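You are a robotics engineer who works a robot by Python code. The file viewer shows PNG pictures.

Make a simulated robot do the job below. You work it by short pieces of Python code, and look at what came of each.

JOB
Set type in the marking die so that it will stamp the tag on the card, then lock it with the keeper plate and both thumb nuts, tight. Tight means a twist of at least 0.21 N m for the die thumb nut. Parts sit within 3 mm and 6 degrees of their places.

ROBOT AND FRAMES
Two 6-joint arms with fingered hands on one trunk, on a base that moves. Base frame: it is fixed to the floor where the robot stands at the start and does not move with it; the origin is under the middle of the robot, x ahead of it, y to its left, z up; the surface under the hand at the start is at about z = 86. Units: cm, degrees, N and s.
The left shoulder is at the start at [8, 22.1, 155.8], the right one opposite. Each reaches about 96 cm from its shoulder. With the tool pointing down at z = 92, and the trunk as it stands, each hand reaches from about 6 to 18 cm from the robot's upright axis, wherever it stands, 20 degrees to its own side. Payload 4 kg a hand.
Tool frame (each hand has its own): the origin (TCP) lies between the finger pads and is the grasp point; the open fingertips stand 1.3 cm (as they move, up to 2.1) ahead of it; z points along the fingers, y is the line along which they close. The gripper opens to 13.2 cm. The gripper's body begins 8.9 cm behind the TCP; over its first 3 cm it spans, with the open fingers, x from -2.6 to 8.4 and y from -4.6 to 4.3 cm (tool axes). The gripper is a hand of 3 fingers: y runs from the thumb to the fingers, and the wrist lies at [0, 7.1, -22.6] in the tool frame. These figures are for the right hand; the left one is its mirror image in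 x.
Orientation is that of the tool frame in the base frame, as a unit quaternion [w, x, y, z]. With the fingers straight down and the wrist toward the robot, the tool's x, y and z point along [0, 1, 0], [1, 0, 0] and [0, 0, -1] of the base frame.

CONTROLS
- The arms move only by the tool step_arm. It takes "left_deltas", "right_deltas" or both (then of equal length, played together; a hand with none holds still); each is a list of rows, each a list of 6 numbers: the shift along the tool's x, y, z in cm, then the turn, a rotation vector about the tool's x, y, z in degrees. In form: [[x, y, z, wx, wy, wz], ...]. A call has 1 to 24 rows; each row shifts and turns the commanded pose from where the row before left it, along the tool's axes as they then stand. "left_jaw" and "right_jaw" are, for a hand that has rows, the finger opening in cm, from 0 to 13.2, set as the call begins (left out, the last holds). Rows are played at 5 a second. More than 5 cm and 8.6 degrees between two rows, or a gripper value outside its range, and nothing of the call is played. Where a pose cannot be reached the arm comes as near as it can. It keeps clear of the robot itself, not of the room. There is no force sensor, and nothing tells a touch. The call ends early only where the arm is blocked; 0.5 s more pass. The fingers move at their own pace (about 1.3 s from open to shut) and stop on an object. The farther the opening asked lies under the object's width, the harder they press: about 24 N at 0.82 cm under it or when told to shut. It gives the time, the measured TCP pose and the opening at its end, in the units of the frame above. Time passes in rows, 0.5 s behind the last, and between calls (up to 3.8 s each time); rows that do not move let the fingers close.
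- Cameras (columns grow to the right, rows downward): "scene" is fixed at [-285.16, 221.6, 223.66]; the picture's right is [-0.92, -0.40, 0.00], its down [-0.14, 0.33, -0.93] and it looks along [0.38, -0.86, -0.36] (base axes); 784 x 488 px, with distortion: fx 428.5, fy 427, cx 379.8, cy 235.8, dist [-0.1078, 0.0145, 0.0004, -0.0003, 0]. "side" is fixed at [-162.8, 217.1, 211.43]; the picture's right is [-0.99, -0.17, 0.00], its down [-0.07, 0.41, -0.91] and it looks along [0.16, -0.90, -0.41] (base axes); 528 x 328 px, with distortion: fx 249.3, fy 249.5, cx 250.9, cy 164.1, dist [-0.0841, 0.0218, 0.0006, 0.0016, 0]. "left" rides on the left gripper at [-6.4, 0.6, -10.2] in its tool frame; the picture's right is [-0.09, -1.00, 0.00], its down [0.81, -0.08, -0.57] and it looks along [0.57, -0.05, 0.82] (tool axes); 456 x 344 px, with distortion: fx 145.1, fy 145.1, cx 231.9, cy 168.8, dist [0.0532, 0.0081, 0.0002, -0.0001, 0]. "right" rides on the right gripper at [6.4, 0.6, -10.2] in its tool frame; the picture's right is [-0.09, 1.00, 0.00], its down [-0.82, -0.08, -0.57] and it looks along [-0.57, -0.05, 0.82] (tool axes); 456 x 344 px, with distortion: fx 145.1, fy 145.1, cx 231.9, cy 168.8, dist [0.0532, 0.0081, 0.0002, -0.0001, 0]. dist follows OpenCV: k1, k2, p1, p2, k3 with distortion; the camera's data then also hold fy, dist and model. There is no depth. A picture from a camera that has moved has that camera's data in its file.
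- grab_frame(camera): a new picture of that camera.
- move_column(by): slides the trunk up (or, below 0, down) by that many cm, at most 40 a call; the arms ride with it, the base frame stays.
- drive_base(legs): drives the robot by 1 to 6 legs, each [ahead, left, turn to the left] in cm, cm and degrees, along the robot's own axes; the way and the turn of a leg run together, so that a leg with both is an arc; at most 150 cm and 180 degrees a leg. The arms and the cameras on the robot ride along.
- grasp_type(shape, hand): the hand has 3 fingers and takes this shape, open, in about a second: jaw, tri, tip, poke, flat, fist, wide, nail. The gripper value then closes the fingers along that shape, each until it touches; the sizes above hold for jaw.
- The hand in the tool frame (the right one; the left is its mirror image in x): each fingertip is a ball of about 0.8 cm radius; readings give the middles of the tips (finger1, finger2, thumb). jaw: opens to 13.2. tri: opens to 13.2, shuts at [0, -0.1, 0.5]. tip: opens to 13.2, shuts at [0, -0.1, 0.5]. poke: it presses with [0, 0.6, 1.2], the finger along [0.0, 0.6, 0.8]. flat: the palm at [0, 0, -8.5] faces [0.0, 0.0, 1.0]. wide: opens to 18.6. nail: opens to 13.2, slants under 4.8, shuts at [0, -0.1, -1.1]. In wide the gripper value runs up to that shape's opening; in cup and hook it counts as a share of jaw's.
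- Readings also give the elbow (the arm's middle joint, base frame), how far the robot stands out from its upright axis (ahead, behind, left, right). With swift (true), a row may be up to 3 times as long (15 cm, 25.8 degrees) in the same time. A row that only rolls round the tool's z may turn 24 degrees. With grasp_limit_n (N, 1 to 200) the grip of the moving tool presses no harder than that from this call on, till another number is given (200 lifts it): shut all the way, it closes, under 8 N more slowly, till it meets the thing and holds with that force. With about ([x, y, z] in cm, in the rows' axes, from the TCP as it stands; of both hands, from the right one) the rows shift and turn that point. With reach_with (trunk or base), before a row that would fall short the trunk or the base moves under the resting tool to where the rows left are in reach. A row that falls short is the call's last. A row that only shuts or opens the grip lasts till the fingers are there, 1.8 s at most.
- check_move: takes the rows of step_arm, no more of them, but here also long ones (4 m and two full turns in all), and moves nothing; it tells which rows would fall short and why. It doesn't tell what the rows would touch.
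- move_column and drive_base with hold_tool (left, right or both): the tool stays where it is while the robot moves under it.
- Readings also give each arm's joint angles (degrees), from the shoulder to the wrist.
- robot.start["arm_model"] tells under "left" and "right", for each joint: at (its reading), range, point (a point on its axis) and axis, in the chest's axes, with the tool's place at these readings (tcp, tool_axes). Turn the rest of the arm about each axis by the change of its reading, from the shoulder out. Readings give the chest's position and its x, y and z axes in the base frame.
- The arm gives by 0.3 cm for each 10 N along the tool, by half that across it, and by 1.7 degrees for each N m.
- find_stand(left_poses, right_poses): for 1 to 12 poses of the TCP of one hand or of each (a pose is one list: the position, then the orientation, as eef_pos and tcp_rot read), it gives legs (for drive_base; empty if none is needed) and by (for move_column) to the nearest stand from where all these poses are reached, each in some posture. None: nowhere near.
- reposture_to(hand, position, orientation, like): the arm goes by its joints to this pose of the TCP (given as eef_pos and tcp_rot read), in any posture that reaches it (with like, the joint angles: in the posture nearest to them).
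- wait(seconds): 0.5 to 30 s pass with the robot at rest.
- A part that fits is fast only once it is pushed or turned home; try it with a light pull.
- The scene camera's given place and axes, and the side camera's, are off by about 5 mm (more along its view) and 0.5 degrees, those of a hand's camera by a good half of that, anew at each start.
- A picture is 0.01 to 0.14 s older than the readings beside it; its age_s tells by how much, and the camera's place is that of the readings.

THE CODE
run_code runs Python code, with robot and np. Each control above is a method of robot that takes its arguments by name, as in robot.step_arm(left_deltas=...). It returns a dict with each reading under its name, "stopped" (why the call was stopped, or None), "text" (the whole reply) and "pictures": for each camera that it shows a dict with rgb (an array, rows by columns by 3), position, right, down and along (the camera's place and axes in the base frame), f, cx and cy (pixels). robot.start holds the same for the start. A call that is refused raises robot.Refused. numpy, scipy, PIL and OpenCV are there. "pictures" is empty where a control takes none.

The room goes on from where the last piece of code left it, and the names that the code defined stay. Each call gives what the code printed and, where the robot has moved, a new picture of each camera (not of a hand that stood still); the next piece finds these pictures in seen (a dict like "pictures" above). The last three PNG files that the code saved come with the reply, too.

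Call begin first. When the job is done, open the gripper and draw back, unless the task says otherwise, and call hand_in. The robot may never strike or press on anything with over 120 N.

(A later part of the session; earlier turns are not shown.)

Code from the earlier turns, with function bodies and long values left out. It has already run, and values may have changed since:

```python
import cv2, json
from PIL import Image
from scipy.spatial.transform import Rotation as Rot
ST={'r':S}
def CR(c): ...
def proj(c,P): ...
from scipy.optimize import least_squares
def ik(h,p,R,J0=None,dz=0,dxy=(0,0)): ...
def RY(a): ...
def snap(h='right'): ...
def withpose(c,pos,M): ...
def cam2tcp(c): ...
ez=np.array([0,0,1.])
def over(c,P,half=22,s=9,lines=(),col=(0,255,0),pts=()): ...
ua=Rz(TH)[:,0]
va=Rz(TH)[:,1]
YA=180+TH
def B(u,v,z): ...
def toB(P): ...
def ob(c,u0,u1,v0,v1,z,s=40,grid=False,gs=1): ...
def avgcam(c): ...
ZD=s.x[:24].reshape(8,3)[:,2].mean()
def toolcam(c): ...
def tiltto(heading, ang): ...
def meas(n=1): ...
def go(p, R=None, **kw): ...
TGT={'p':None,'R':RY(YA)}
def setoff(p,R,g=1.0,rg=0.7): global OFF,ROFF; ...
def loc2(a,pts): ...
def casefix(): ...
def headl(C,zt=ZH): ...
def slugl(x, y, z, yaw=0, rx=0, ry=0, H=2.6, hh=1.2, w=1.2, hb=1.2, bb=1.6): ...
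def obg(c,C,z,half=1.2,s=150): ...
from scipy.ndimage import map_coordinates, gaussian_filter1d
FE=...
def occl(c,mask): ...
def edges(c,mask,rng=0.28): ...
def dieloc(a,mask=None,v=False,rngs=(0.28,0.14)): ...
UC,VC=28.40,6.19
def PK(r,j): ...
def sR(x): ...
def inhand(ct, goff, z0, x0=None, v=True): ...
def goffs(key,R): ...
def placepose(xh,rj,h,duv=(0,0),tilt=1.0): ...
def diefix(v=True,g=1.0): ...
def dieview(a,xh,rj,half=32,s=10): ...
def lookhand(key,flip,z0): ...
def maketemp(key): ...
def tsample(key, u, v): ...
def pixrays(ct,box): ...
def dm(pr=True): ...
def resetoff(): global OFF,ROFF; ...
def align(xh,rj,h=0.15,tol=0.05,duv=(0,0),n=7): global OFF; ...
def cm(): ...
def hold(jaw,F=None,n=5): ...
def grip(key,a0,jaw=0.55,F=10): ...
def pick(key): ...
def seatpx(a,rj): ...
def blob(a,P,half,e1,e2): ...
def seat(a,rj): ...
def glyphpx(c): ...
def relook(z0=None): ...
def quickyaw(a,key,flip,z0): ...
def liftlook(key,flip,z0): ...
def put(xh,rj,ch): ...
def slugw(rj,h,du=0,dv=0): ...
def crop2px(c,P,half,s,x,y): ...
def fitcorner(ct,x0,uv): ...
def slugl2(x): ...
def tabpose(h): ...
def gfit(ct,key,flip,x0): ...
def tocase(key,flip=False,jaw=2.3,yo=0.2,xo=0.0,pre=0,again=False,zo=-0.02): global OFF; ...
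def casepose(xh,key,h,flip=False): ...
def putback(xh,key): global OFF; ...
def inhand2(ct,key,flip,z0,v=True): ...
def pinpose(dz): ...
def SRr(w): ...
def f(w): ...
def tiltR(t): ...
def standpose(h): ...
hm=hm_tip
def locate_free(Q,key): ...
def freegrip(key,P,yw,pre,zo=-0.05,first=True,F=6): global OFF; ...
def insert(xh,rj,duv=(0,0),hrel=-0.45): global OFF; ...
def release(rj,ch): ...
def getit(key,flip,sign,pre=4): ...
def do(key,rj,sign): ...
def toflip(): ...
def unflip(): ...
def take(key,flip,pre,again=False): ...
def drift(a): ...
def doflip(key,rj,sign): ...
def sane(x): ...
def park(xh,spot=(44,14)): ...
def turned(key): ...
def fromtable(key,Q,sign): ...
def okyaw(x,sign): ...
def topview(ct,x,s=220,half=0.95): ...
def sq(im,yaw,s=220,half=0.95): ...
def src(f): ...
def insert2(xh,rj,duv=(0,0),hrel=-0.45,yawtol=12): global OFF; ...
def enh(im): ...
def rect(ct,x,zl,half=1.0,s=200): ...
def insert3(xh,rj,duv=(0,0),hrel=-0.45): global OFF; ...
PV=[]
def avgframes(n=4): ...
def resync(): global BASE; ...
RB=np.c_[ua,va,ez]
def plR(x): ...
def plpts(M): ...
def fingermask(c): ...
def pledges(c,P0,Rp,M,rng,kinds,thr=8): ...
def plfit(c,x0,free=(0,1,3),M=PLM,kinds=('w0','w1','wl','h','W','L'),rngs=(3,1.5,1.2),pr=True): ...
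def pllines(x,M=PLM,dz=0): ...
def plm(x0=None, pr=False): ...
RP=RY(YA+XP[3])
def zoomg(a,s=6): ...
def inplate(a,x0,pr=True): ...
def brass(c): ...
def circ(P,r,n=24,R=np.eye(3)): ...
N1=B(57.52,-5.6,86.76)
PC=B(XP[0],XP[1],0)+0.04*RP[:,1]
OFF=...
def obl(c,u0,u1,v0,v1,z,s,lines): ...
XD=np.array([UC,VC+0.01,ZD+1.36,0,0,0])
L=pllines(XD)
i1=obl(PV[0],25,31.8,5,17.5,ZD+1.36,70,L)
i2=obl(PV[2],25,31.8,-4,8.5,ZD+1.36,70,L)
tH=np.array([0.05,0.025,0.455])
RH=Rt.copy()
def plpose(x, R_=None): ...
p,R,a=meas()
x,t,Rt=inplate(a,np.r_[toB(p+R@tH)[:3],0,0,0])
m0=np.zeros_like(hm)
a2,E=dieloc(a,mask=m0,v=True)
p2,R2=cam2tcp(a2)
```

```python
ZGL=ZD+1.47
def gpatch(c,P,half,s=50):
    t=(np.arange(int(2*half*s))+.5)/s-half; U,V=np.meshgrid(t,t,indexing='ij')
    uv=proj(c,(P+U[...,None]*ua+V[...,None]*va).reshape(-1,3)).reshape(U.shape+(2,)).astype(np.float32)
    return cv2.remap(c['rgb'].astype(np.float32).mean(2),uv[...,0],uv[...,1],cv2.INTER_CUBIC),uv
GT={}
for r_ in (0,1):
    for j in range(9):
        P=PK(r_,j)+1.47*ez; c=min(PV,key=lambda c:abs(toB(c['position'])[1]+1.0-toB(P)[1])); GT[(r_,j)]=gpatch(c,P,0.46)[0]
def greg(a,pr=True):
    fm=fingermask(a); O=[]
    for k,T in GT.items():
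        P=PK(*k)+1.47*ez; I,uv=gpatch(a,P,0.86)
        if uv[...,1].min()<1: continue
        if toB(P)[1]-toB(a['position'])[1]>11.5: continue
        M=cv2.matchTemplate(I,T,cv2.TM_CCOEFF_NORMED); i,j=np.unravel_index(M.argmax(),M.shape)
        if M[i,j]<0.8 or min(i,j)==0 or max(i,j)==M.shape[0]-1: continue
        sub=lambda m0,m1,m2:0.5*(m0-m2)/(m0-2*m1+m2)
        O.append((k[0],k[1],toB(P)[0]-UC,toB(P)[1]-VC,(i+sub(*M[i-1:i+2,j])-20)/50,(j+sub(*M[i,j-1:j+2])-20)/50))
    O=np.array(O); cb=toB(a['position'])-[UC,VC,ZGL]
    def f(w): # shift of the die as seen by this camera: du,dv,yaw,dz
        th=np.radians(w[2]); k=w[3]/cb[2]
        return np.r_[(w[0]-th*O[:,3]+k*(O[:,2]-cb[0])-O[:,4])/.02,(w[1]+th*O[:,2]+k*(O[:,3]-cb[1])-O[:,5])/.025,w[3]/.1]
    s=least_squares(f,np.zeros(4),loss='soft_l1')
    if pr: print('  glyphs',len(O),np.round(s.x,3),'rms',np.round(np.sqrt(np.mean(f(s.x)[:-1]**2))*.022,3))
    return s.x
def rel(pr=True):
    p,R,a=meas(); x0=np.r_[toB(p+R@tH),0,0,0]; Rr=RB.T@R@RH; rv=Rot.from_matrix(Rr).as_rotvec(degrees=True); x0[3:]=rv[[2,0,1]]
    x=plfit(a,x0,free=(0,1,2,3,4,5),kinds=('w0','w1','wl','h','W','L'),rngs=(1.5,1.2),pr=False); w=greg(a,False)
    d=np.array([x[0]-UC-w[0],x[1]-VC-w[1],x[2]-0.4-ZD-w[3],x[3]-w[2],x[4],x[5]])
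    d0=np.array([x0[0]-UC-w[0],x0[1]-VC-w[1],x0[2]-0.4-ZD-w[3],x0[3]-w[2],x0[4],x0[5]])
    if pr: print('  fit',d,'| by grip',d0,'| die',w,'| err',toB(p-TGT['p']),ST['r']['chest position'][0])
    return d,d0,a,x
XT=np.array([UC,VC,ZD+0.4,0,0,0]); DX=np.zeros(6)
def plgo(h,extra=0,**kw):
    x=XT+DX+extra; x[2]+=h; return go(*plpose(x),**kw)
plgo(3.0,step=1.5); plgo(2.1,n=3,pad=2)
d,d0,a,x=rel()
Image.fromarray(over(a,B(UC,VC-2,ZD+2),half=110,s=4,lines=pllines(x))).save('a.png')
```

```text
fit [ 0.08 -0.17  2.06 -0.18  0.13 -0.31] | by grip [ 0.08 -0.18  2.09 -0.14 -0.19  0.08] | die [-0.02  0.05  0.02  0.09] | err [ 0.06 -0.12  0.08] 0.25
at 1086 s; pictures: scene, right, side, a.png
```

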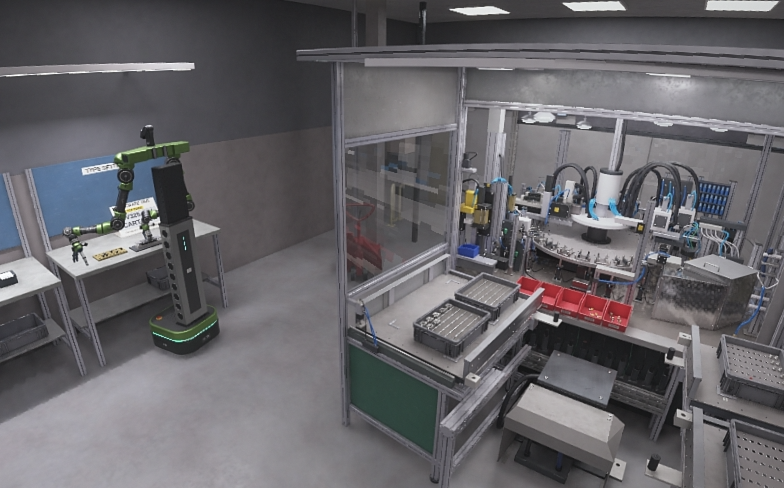

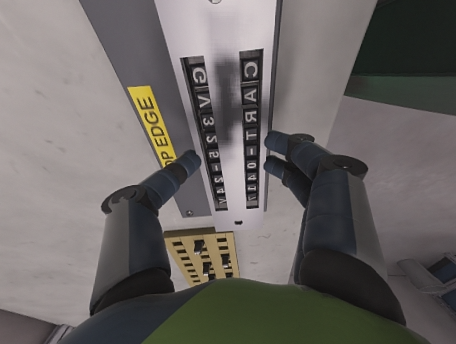

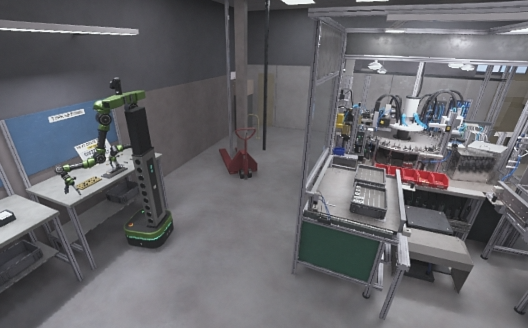

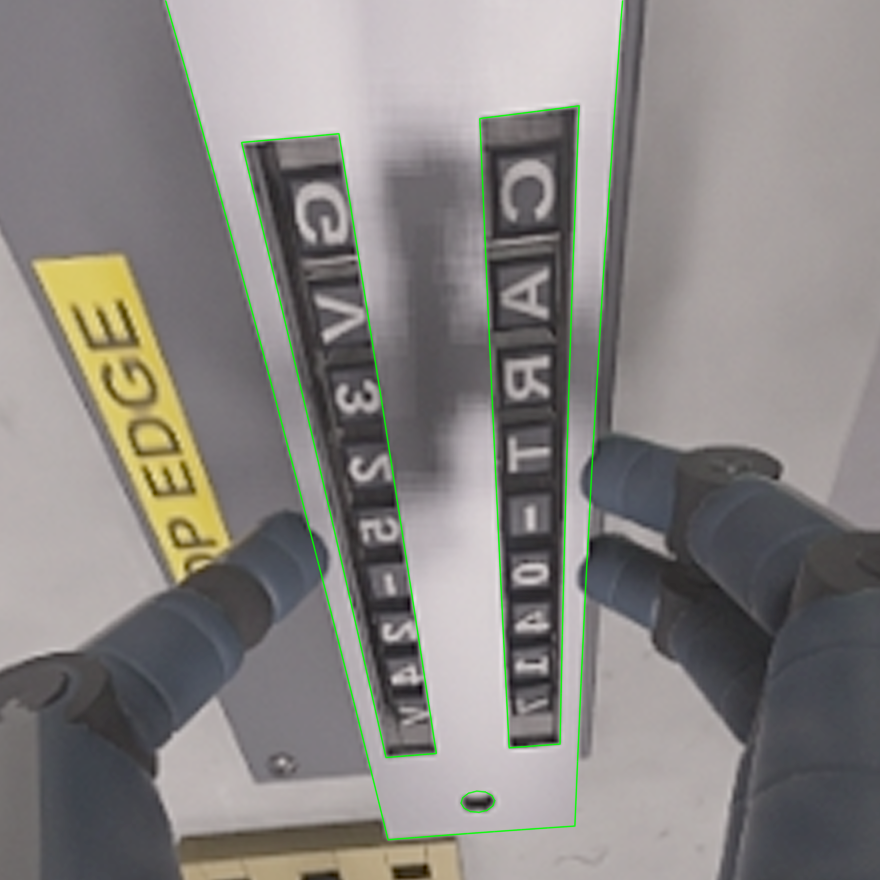

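```python
def plalign(h,n=8,tol=0.03):
    global DX
    for i in range(n):
        plgo(h,n=1,pad=1); d,d0,a,x=rel(); e=0.5*(d+d0); e[2]-=h
        if abs(e[0])<tol and abs(e[1])<0.05 and abs(e[3])<0.1 and abs(e[2])<0.1: break
        DX=DX-np.array([.6,.6,.5,.7,.4,.2])*e
    return a,x
DX=DX-np.array([.05,-.12,0,-.12,0,0])
a,x=plalign(1.75)
print(DX)
Image.fromarray(obl(a,25,31.8,-3.5,14,ZD+1.36,60,[])).save('a.png')
```

```text
fit [-0.06  0.05  1.68 -0.17  0.04  0.17] | by grip [-0.06  0.04  1.71 -0.14 -0.25  0.12] | die [-0.02  0.02  0.02  0.14] | err [-0.02 -0.05  0.1 ] 0.25
  fit [-0.03  0.04  1.71 -0.16  0.1  -0.13] | by grip [-0.02  0.03  1.74 -0.14 -0.18  0.09] | die [-0.01  0.02  0.01  0.15] | err [-0.01 -0.04  0.11] 0.24
  fit [ 0.03 -0.02  1.78  0.32 -0.01 -0.28] | by grip [ 0.04 -0.02  1.82  0.35 -0.31  0.17] | die [ 0.01  0.01 -0.03  0.07] | err [ 0.06 -0.08  0.1 ] 0.25
  fit [0.05 0.02 1.75 0.31 0.28 0.02] | by grip [ 0.04  0.01  1.79  0.37 -0.3   0.17] | die [ 0.01  0.02 -0.03  0.07] | err [ 0.08 -0.05  0.09] 0.25
  fit [-0.02  0.03  1.69 -0.14  1.08  0.2 ] | by grip [-0.04  0.03  1.72 -0.09  0.35  0.12] | die [ 0.01 -0.01 -0.11  0.11] | err [ 0.01 -0.06  0.08] 0.25
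  fit [ 0.02 -0.    1.67 -0.14  0.56 -0.17] | by grip [ 0.   -0.01  1.7  -0.09 -0.08 -0.13] | die [-0.03 -0.01 -0.02  0.12] | err [ 0.01 -0.08  0.05] 0.25
  fit [ 0.02  0.04  1.73 -0.16  0.57 -0.4 ] | by grip [-0.    0.03  1.76 -0.1  -0.15 -0.22] | die [ 0.02  0.07 -0.12  0.14] | err [0.05 0.04 0.09] 0.25
  fit [-0.01 -0.03  1.8  -0.16  0.26  0.24] | by grip [-0.03 -0.04  1.84 -0.1  -0.39  0.24] | die [-0.02 -0.03 -0.14  0.1 ] | err [-0.01 -0.1   0.13] 0.24
[-0.03  0.06  0.03  0.2  -0.31 -0.02]
at 1090 s; pictures: scene, side, a.png
```

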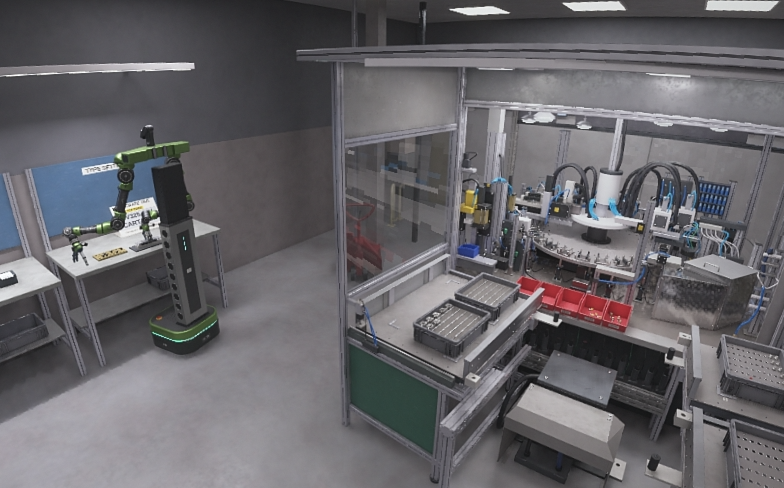

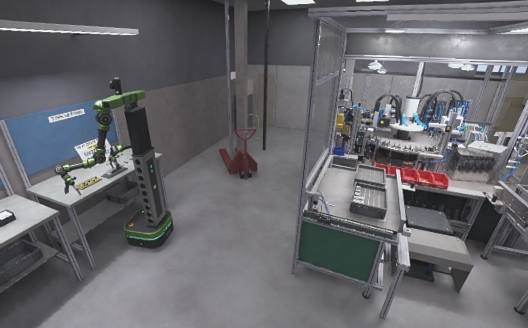

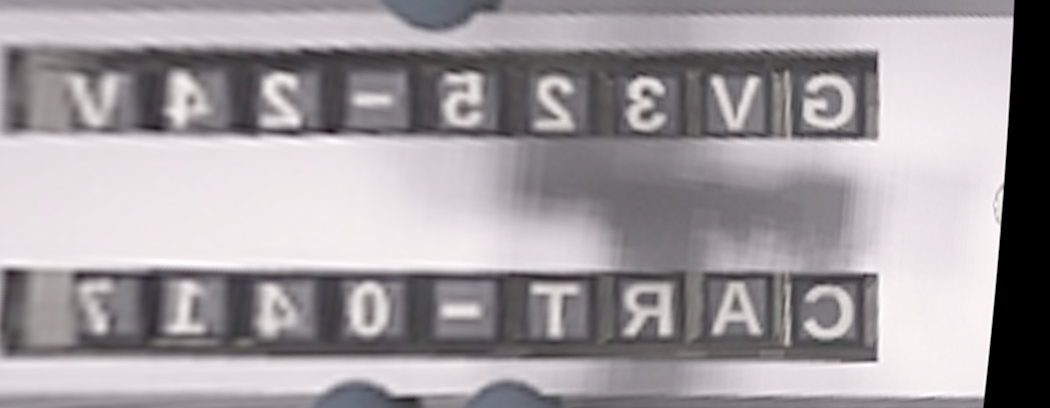

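```python
Rk=TGT['R'].copy(); pk=TGT['p'].copy()+np.array(0.015*ua+0.02*va)
ims=[]
for h in (1.45,1.2,0.95):
    go(pk+(h-1.78)*ez,Rk,n=1,pad=1); d,d0,a,x=rel()
    if d[2]-h>0.17: break
Image.fromarray(obl(a,25,31.8,-3.5,14,ZD+1.36,60,[])).save('a.png')
```

```text
fit [-0.01  0.03  1.43 -0.18  0.25  0.41] | by grip [-0.03  0.02  1.46 -0.12 -0.43  0.31] | die [-0.01  0.01 -0.05  0.07] | err [-0.01 -0.02  0.04] 0.25
  fit [ 0.04 -0.    1.29 -0.16  0.15  0.53] | by grip [ 0.02 -0.01  1.32 -0.12 -0.54  0.31] | die [ 0.    0.06 -0.04  0.01] | err [ 0.05 -0.01  0.1 ] 0.25
  fit [ 0.07 -0.04  1.01 -0.1   0.28  0.42] | by grip [ 0.06 -0.05  1.05 -0.14 -0.5   0.3 ] | die [ 0.   -0.1  -0.    0.04] | err [ 0.08 -0.21  0.11] 0.22
at 1092 s; pictures: scene, right, side, a.png
```

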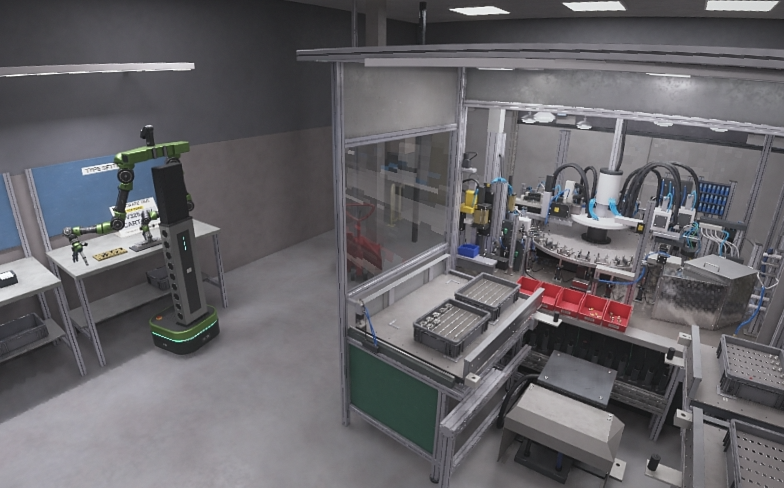

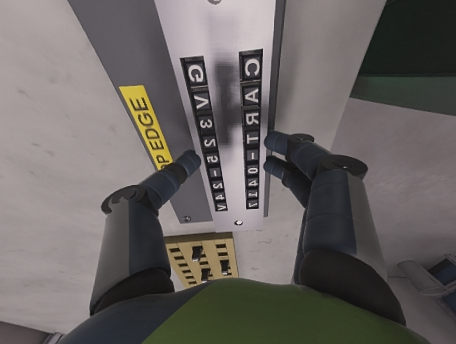

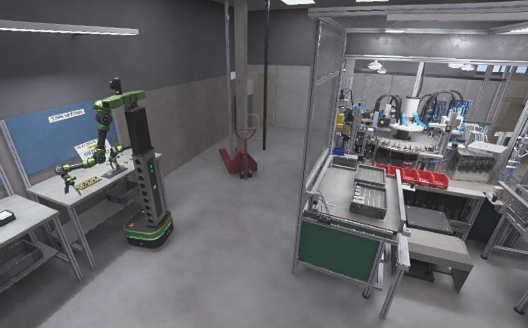

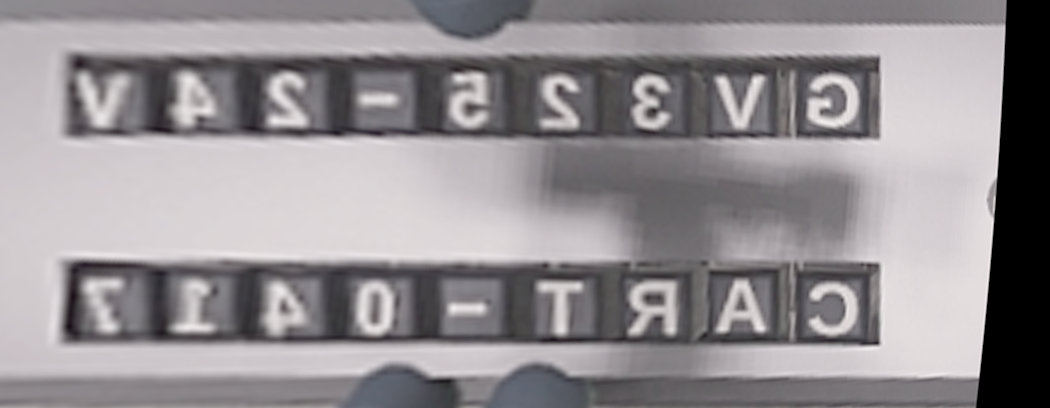

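```python
pk=pk-0.04*ua+0.04*va
for h in (0.65,0.35,0.15,0.0):
    go(pk+(h-1.82)*ez,Rk,n=1,pad=1); d,d0,a,x=rel()
    if d[2]-h>0.17: break
Image.fromarray(obl(a,25,31.8,-3.5,16,ZD+1.36,50,[])).save('a.png')
```

```text
fit [ 0.04  0.05  0.69 -0.2   0.25  1.1 ] | by grip [ 0.01  0.04  0.71 -0.17 -0.47  0.2 ] | die [0.02 0.03 0.02 0.08] | err [ 0.09 -0.03  0.14] 0.24
  fit [ 0.    0.08  0.35 -0.25  0.29  0.54] | by grip [-0.02  0.07  0.36 -0.2  -0.51  0.28] | die [-0.06 -0.04  0.04  0.02] | err [-0.01 -0.07  0.04] 0.25
  fit [-0.03 -0.01  0.2  -0.3   0.36 -0.1 ] | by grip [-0.05 -0.02  0.21 -0.21 -0.45  0.3 ] | die [-0.02 -0.02  0.03  0.12] | err [ 0.   -0.14  0.18] 0.25
  fit [-0.04  0.08  0.06 -0.32  0.3   0.01] | by grip [-0.06  0.07  0.06 -0.25 -0.46  0.23] | die [-0.   -0.01  0.06  0.15] | err [ 0.   -0.04  0.22] 0.25
at 1095 s; pictures: scene, right, side, a.png
```

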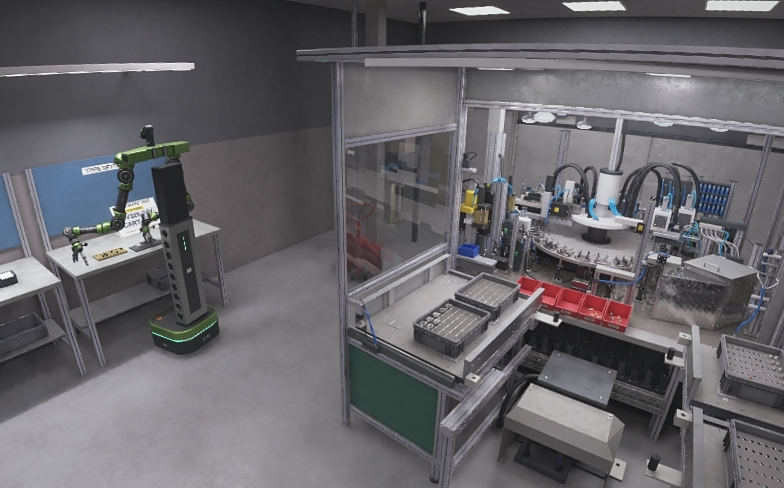

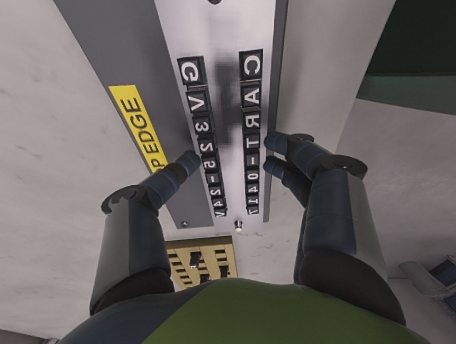

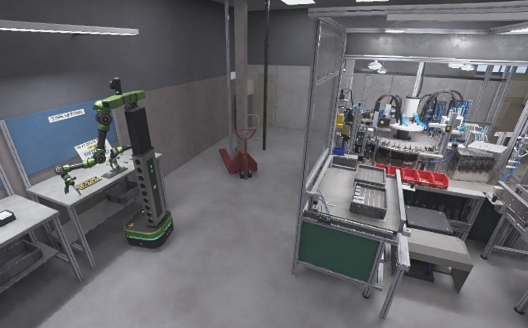

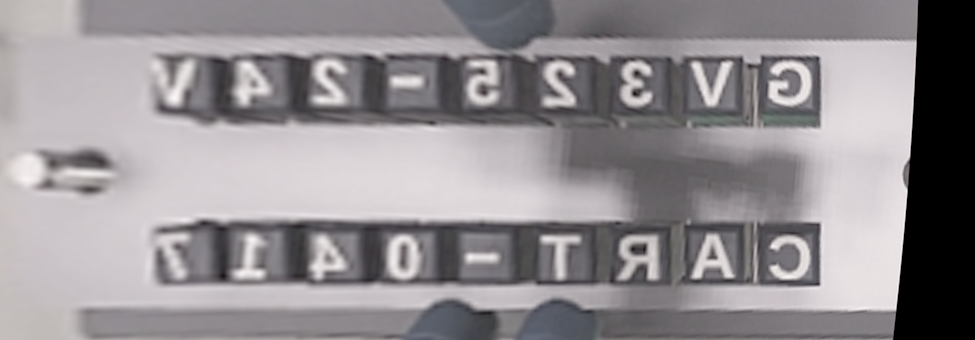

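```python
hold(7.5,n=4); go(TGT['p']+[0,0,3.2],step=1.0)
SV=[]
for v_ in (0.0,-6.0,9.0,17.0):
    go(B(UC,v_,93.0),RY(YA),jaw=8,pad=3); a=avgcam(avgframes(4)); SV.append(a)
    x=plfit(a,XT,free=(0,1,2,3),kinds=('W','L','h'),rngs=(2,1.2))
S1=B(28.38,-2.77,90.8); S2=B(28.38,15.2,90.8)
ims=[over(SV[0],S1-.5*ez,half=22,s=8),over(SV[1],S1-.5*ez,half=22,s=8),over(SV[2],S2-.5*ez,half=22,s=8),over(SV[3],S2-.5*ez,half=22,s=8)]
Image.fromarray(np.hstack(ims)).save('a.png')
```

```text
plate [28.4   6.29 89.93 -0.16  0.    0.  ] {'W': (77, 0.05), 'L': (20, -0.01), 'h': (27, 0.24)} rms 0.31
  plate [28.47  6.29 89.93 -0.14  0.    0.  ] {'W': (70, 0.0), 'L': (18, 0.01), 'h': (26, 0.11)} rms 0.27
  plate [28.44  6.31 89.89 -0.18  0.    0.  ] {'W': (67, -0.02), 'L': (11, 0.08), 'h': (16, 0.0)} rms 0.16
  plate [28.41  6.33 89.85 -0.13  0.    0.  ] {'W': (35, 0.05), 'L': (11, -0.08), 'h': (15, 0.24)} rms 0.27
at 1103 s; pictures: scene, right, side, a.png
```

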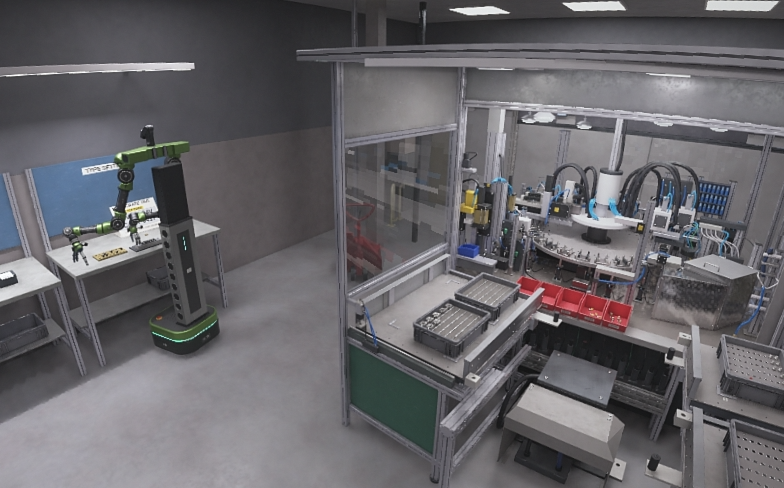

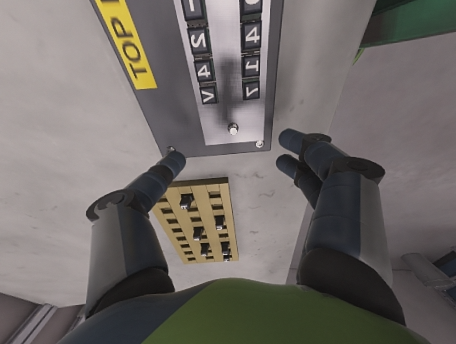

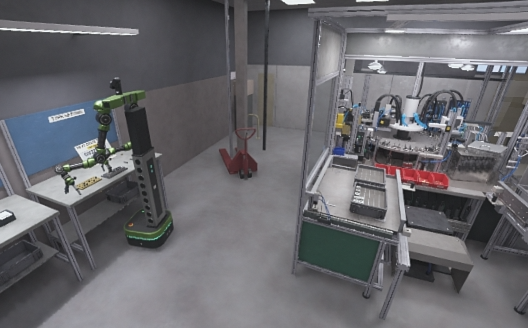

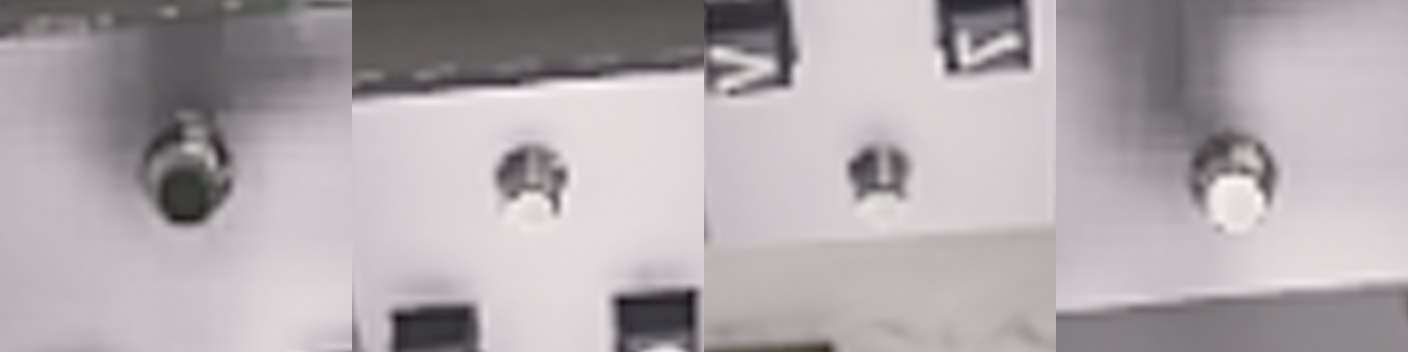

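```python
def vplane(c,P0,d,l0,l1,z0,z1,s=60):
    L=l0+(np.arange(int((l1-l0)*s))+.5)/s; Z=z1-(np.arange(int((z1-z0)*s))+.5)/s; ZZ,LL=np.meshgrid(Z,L,indexing='ij')
    uv=proj(c,(P0+LL[...,None]*d+ZZ[...,None]*ez).reshape(-1,3)).reshape(LL.shape+(2,)).astype(np.float32)
    im=enh(cv2.remap(c['rgb'],uv[...,0],uv[...,1],cv2.INTER_CUBIC))
    for z in np.arange(np.ceil(z0*2)/2,z1,.5):
        r=int((z1-z)*s); cv2.line(im,(0,r),(10,r),(255,0,0),1); cv2.putText(im,'%.1f'%z,(12,r+4),0,0.4,(255,0,0),1)
    return im
print([ik('right',B(u_,v_,z),RY(YA)) for u_,v_,z in ((20,10,90),(28.4,-12,89),(37,10,90))])
go(B(38,12,93.0),RY(YA)); go(B(38.5,10,90.0),RY(YA),jaw=3,pad=3); a1=avgcam(avgframes(4))
go(B(38.5,10,93.0),RY(YA)); go(B(34,-11,93.0),RY(YA)); go(B(28.4,-11,93.0),RY(YA)); go(B(28.4,-11,89.0),RY(YA),pad=3); a2=avgcam(avgframes(4)); go(B(28.4,-11,93.0),RY(YA))
i1=vplane(a1,B(UC+2.93,0,0),va,-4.5,12,87.5,91.5); i2=vplane(a2,B(0,-4.3,0),-ua,-36.5,-20,87.5,91.5)
Image.fromarray(np.vstack([i1,i2])).save('a.png')
```

```text
[(array([-76., -13.,   0.,  99., -40., -86., -89.]), 0.0), (array([ -26.,  -39.,    0.,  113.,  -33.,  -46., -125.]), 0.0), (array([ -46.,   -6.,    0.,   93.,  -36.,  -68., -113.]), 0.0)]
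at 1111 s; pictures: scene, right, side, a.png
```

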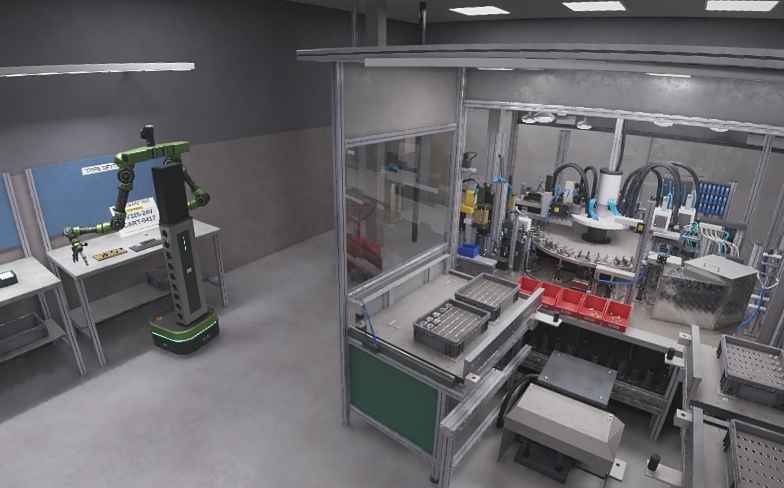

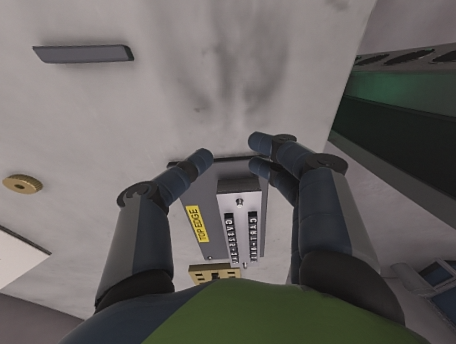

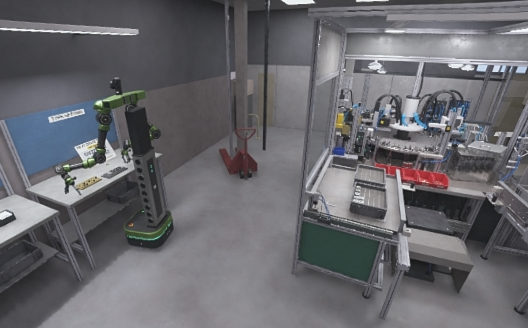

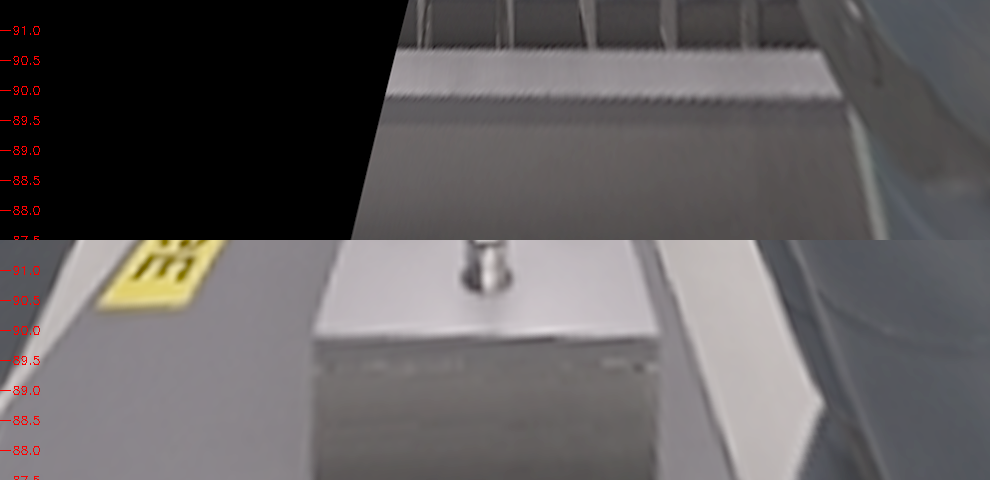

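```python
def yawscan(P,dz=0,J0=None):
    out=[]
    Jc,e=ik('right',P,RY(YA),J0,dz=dz)
    for sgn in (1,-1):
        J=Jc; last=None
        for a_ in np.arange(0,300,5):
            J2,e=ik('right',P,RY(YA+sgn*a_),J,dz=dz)
            if e>0.03: break
            J=J2; last=(float(sgn*a_),J.astype(int).tolist())
        out.append(last)
    return out
for dz in (0,-4,-8):
    for S_ in (S1,S2): print(dz,yawscan(np.r_[S_[:2],92],dz))
def nutfit(c,P0,Rn=np.eye(3),R_=1.4,rh=0.425,freez=False,rngs=(3,1.5),pr=True,fm=None):
    P=np.array(P0,float); rgb=c['rgb'].astype(float); fm=fingermask(c) if fm is None else fm
    th=np.radians(np.arange(0,360,7.5)); D=np.c_[np.cos(th),np.sin(th),0*th]@Rn.T; T=np.c_[-np.sin(th),np.cos(th),0*th]@Rn.T
    for rng in rngs:
        E=[]; t=np.arange(-rng-1.5,rng+1.5,.05)
        for k,rad in enumerate((R_,rh)):
            for i in range(0,len(th),1+k):
                a=proj(c,P+rad*D[i]); b=proj(c,P+rad*D[i]+.05*T[i]); o=proj(c,P+(rad+.05)*D[i])
                if fm[int(a[1]),int(a[0])]: continue
                tn=(b-a)/np.linalg.norm(b-a); nr=np.array([tn[1],-tn[0]]); nr*=np.sign(nr@(o-a))
                G=np.array([gaussian_filter1d(map_coordinates(rgb[...,ch],[a[1]+t*nr[1],a[0]+t*nr[0]],order=1),8,order=1)*20 for ch in range(3)])
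                s_=np.linalg.norm(G,axis=0); s_[abs(t)>rng]=-1; j=np.argmax(s_)
                if s_[j]>12 and abs(t[j])<rng-.1: E.append((k,i,a+t[j]*nr,nr))
        kk=np.array([e[0] for e in E]); I=[e[1] for e in E]; m=np.array([e[2] for e in E]); nr=np.array([e[3] for e in E])
        def f(w):
            rad=np.where(kk==0,R_+w[3],rh+w[4]); Q=P+Rn@w[:3]+rad[:,None]*D[I]
            return np.r_[((proj(c,Q)-m)*nr).sum(1)/.25,w[2]/(1 if freez else .001),w[3]/(.001 if freez else .1),w[4]/.1]
        s=least_squares(f,np.zeros(5),loss='soft_l1',x_scale=.03); P=P+Rn@s.x[:3]
    if pr: print('  nut',len(E),int(kk.sum()),'r',round(R_+s.x[3],3),round(rh+s.x[4],3),'rms',round(float(np.sqrt(np.mean(f(s.x)[:-3]**2)))*.25,2))
    return P
resetoff(); go(B(45,-8,93),RY(YA),jaw=4.2); go(B(57.5,-5.6,90),RY(YA),pad=2); p,R,a=meas()
P=nutfit(a,N1); print(toB(P)); Image.fromarray(over(a,P,half=30,s=8,lines=circ(P,1.4)+circ(P,.425))).save('a.png')
```

```text
0 [(40.0, [-35, -33, 0, 117, -7, -44, -169]), (-70.0, [-47, -17, 0, 106, -33, -113, -57])]
0 [(55.0, [-55, -11, 0, 101, -10, -51, -164]), (-60.0, [-60, 7, 0, 82, -31, -115, -54])]
-4 [(40.0, [-35, -35, 0, 124, -7, -50, -170]), (-60.0, [-48, -19, 0, 114, -37, -114, -69])]
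-4 [(55.0, [-55, -11, 0, 108, -9, -58, -166]), (-45.0, [-62, 4, 0, 92, -38, -113, -71])]
-8 [(40.0, [-35, -35, 0, 131, -6, -56, -171]), (-50.0, [-50, -20, 0, 122, -40, -113, -81])]
-8 [(55.0, [-55, -11, 0, 114, -9, -64, -167]), (-35.0, [-62, 3, 0, 100, -41, -113, -83])]
  nut 72 24 r 1.406 0.412 rms 0.2
[57.53 -5.68 86.76]
at 1115 s; pictures: scene, right, side, a.png
```

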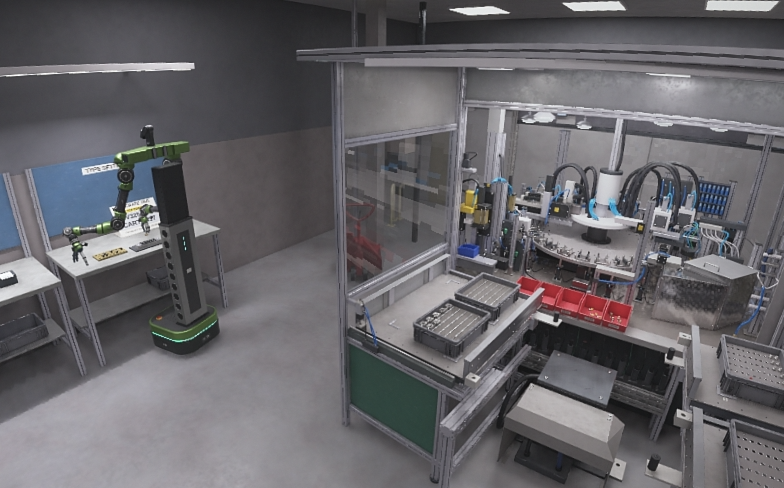

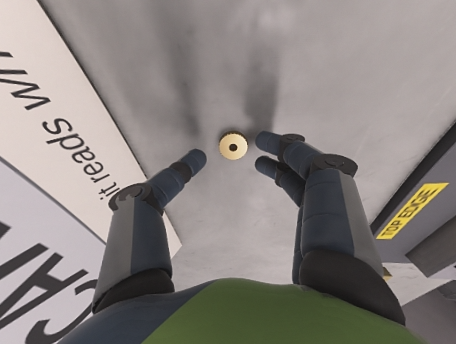

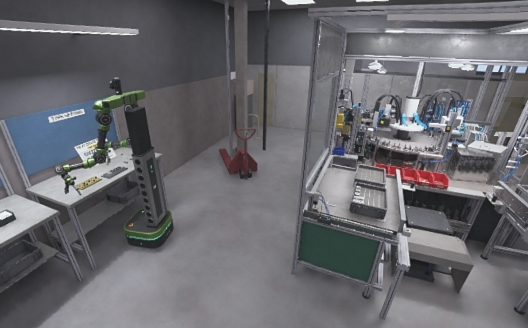

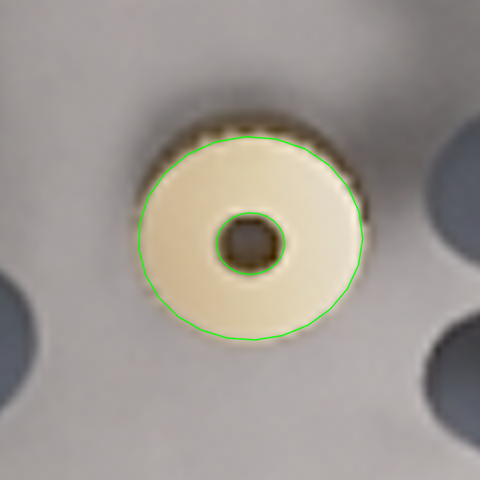

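```python
N1=P.copy()
i1=vplane(a2,B(0,-2.72,0),-ua,-30,-26.8,88.8,91.8,s=130); i2=vplane(SV[1],B(0,-2.72,0),-ua,-30,-26.8,88.8,91.8,s=130); i3=vplane(SV[2],B(0,15.25,0),-ua,-30,-26.8,88.8,91.8,s=130)
Image.fromarray(np.hstack([i1,i2,i3])).save('a.png')
i=[obl(c,27.2,29.6,toB(S_)[1]-1.2,toB(S_)[1]+1.2,90.9,130,circ(S_,.3)) for c,S_ in ((SV[0],S1),(SV[1],S1),(a2,S1),(SV[3],S2))]
Image.fromarray(np.hstack(i)).save('b.png'); print([toB(c['position']) for c in (SV[0],SV[1],a2,SV[3])])
```

```text
[array([ 27.74,  -6.28, 103.28]), array([ 27.83, -12.22, 103.29]), array([ 28.28, -17.18,  99.18]), array([ 28.21,  10.55, 103.36])]
at 1115 s; pictures: a.png, b.png
```

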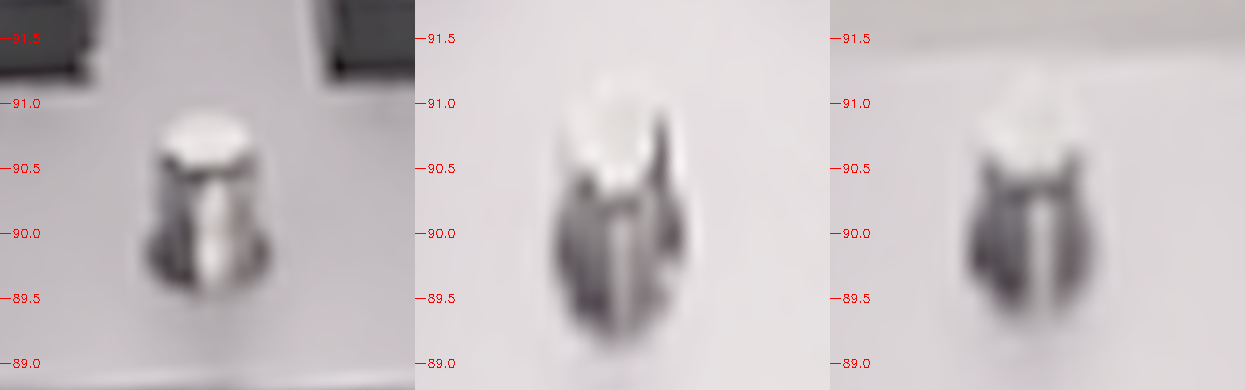

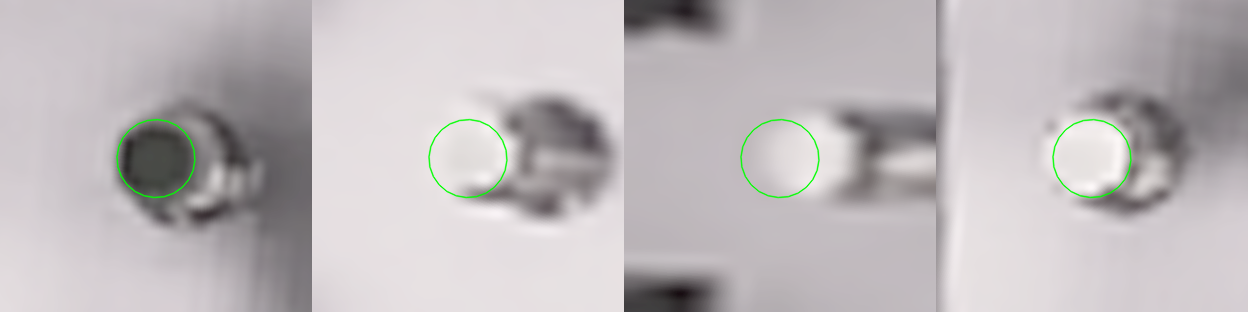

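```python
def picknut(Np,R,F=10,yo=0.15):
    global OFF
    resetoff(); PC=np.r_[Np[:2],0]-yo*R[:,1]
    for z in (88.6,88.0,87.75,87.55,87.4,87.3):
        go(PC+z*ez,R,jaw=3.6,n=2 if z>87.7 else 1,pad=1); p,R_,a=meas(); P=nutfit(a,Np,pr=False); e=p-(P-Np)-TGT['p']; print(z,toB(e),a['gap'])
        if z>87.6: OFF=OFF+0.5*e
        elif e[2]>0.12: break
    hold(2.6,F,n=3); hold(0,F,n=5); p,R_,a=meas(); P=nutfit(a,Np); t=R_.T@(P-p); print('grip',t,a['tips'].tolist(),a['gap'])
    go(PC+88.5*ez,R,n=3,pad=1); c=toolcam(snap()); t=nutfit(c,t,Rn=np.diag([1,-1,-1]),freez=True); print('lifted',t,c['tips'].tolist(),c['gap'])
    return t,c
tN,c=picknut(N1,RY(YA))
Image.fromarray(over(c,tN,half=40,s=8,lines=circ(tN,1.4)+circ(tN,.41))).save('a.png')
```

```text
88.6 [ 0.09 -0.31 -0.17] 3.38
88.0 [ 0.11 -0.11  0.02] 3.46
87.75 [0.1  0.04 0.09] 3.46
87.55 [-0.06  0.    0.  ] 3.46
87.4 [-0.    0.01  0.18] 3.45
  nut 58 24 r 1.403 0.412 rms 0.22
grip [0.16 0.2  0.55] [[1.25, 1.85, 0.58], [-1.27, 1.88, 0.33], [0.01, -1.86, 0.34]] 2.48
  nut 59 24 r 1.4 0.413 rms 0.35
lifted [0.17 0.19 0.57] [[1.25, 1.85, 0.58], [-1.27, 1.88, 0.33], [0.01, -1.86, 0.34]] 2.43
at 1122 s; pictures: scene, right, side, a.png
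```

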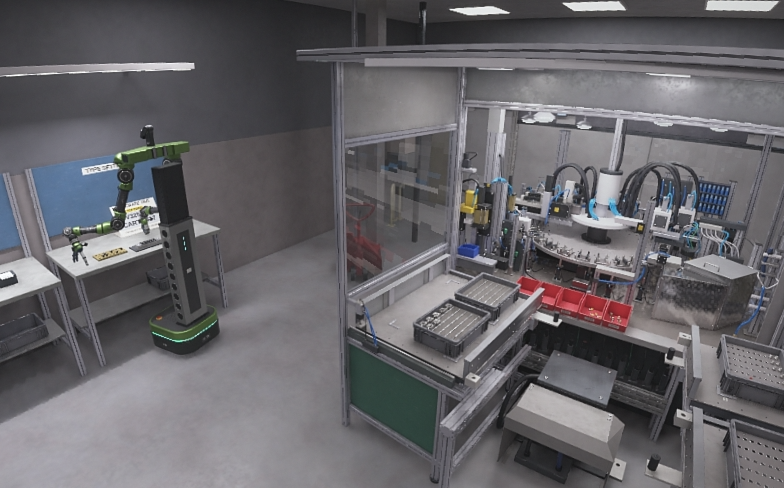

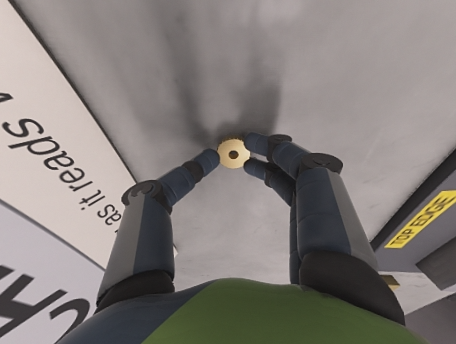

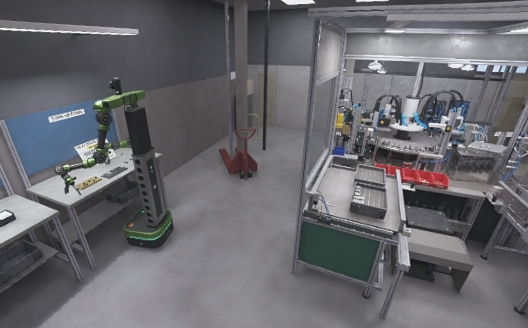

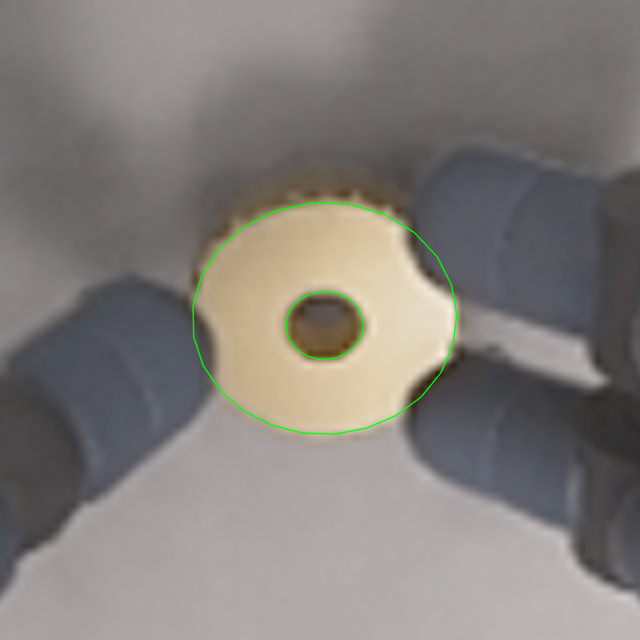

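```python
XPL=np.array([28.42,6.29,89.85,-0.15,0,0])
def plloc(a,pr=False,kinds=('W','L')):
    x=plfit(a,XPL,free=(0,1,2,3),kinds=kinds,rngs=(3.5,1.5,1.2),pr=pr)
    return withpose(a,a['position']+B(*XPL[:3])-B(*x[:3]),CR(a)),x
SVc=[plloc(c,True)[0] for c in SV+[a2]]
def stud(c,S_,z,r=0.32):
    # middle of the stud's top face: brightest/darkest disc
    I,uv=gpatch(c,np.r_[S_[:2],z],0.7,s=100); return I
ims=[]
for c,S_ in ((SVc[0],S1),(SVc[1],S1),(SVc[4],S1),(SVc[3],S2),(SVc[2],S2)):
    b=toB(S_); Q=B(28.41,-2.70 if S_ is S1 else 15.27,90.72); b=toB(Q)
    ims.append(obl(c,b[0]-1,b[0]+1,b[1]-1,b[1]+1,90.72,130,circ(Q,.33)))
Image.fromarray(np.hstack(ims)).save('a.png')
```

```text
plate [28.4   6.29 89.93 -0.18  0.    0.  ] {'W': (77, 0.05), 'L': (19, -0.11)} rms 0.23
  plate [28.29  6.94 88.85 -0.16  0.    0.  ] {'W': (68, -0.03), 'L': (11, 0.04)} rms 0.26
  plate [28.44  6.29 89.89 -0.2   0.    0.  ] {'W': (67, -0.0), 'L': (11, 0.05)} rms 0.13
  plate [28.42  6.34 89.84 -0.12  0.    0.  ] {'W': (35, 0.0), 'L': (11, 0.0)} rms 0.14
  plate [28.45  6.26 89.87 -0.32  0.    0.  ] {'W': (47, -0.01), 'L': (11, -0.0)} rms 0.14
at 1122 s; pictures: a.png
```

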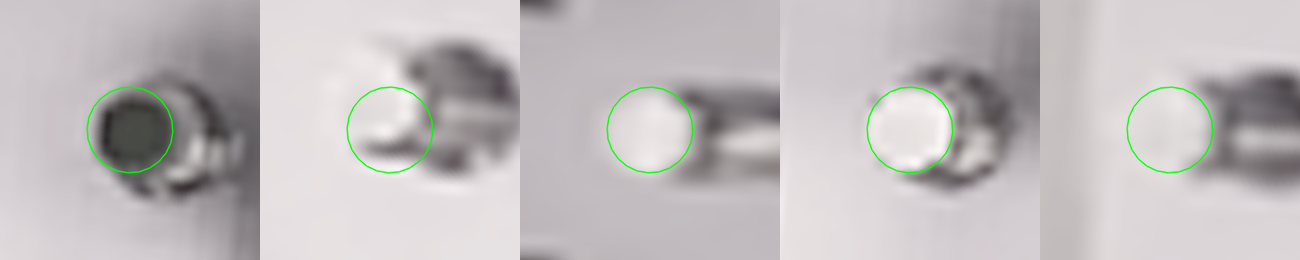

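```python
S1=B(28.39,-2.75,90.74); S2=B(28.41,15.27,90.74)
PLO=np.zeros(6)
def plloc(a,pr=False,kinds=('W','L')):
    global PLO
    x=plfit(a,XPL+PLO,free=(0,1,2,3),kinds=kinds,rngs=(2.2,1.3),pr=pr)
    if np.abs(x-XPL)[:3].max()>0.35: print('  plate fit odd',x); return a,x
    return withpose(a,a['position']+B(*XPL[:3])-B(*x[:3]),CR(a)),x
RN=np.diag([1.,-1,-1])
def nutpose(S_,h,yaw,t):
    R=RY(yaw); return S_+(h+0.9)*ez-R@t,R
def nutm(S_,t,pr=True,freez=True):
    p,R,a=meas(); a,x=plloc(a); p,R=cam2tcp(a)
    t2=nutfit(toolcam(a),t,Rn=RN,freez=freez,pr=False,rngs=(2,1.3)); d=toB(p+R@t2-S_)-[0,0,0.9]
    if pr: print('  nut-stud',d,'in tool',t2,'err',toB(p-TGT['p']),'plate',(x-XPL)[:4],a['gap'],ST['r']['chest position'][0])
    return p,R,a,t2,d
resetoff(); go(np.r_[TGT['p'][:2],93.2],step=1.5); go(*nutpose(S1+6*ua,1.3,YA,tN),step=3)
go(*nutpose(S1,1.0,YA+35,tN),ang=6,pad=1)
for i,h in enumerate((0.5,0.3,0.2,0.15,0.15,0.15,0.15)):
    go(*nutpose(S1,h,YA+35,tN),n=1,pad=1); p,R,a,t2,d=nutm(S1,tN); e=p-TGT['p']
    if i>2 and np.linalg.norm(e[:2])<0.04: break
    OFF=OFF+0.6*e
Image.fromarray(over(a,S1+.5*ez,half=40,s=8,lines=circ(S1,.33)+circ(p+R@t2,1.4))).save('a.png')
```

```text
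plate fit odd [28.47  6.47 89.49 -0.71  0.    0.  ]
  nut-stud [ 0.25 -0.02  1.09] in tool [ 0.24  0.17 -0.18] err [ 0.19  0.03 -0.16] plate [ 0.05  0.18 -0.36 -0.56] 0.0 0.28
  plate fit odd [28.38  6.51 89.28 -0.24  0.    0.  ]
  nut-stud [ 0.16 -0.37  1.42] in tool [ 0.53  0.32 -0.55] err [ 0.05 -0.01 -0.01] plate [-0.04  0.22 -0.57 -0.09] 0.0 0.27
  plate fit odd [28.45  6.34 89.37 -0.54  0.    0.  ]
  nut-stud [ 0.09 -0.37  1.22] in tool [ 0.45  0.23 -0.52] err [-0.04 -0.12 -0.08] plate [ 0.03  0.05 -0.48 -0.39] 0.0 0.27
  plate fit odd [28.34  6.43 89.27 -0.26  0.    0.  ]
  nut-stud [ 0.1  -0.29  1.34] in tool [ 0.48  0.25 -0.62] err [-0.03 -0.01 -0.01] plate [-0.08  0.14 -0.58 -0.11] 0.0 0.27
at 1130 s; pictures: scene, right, side, a.png
```

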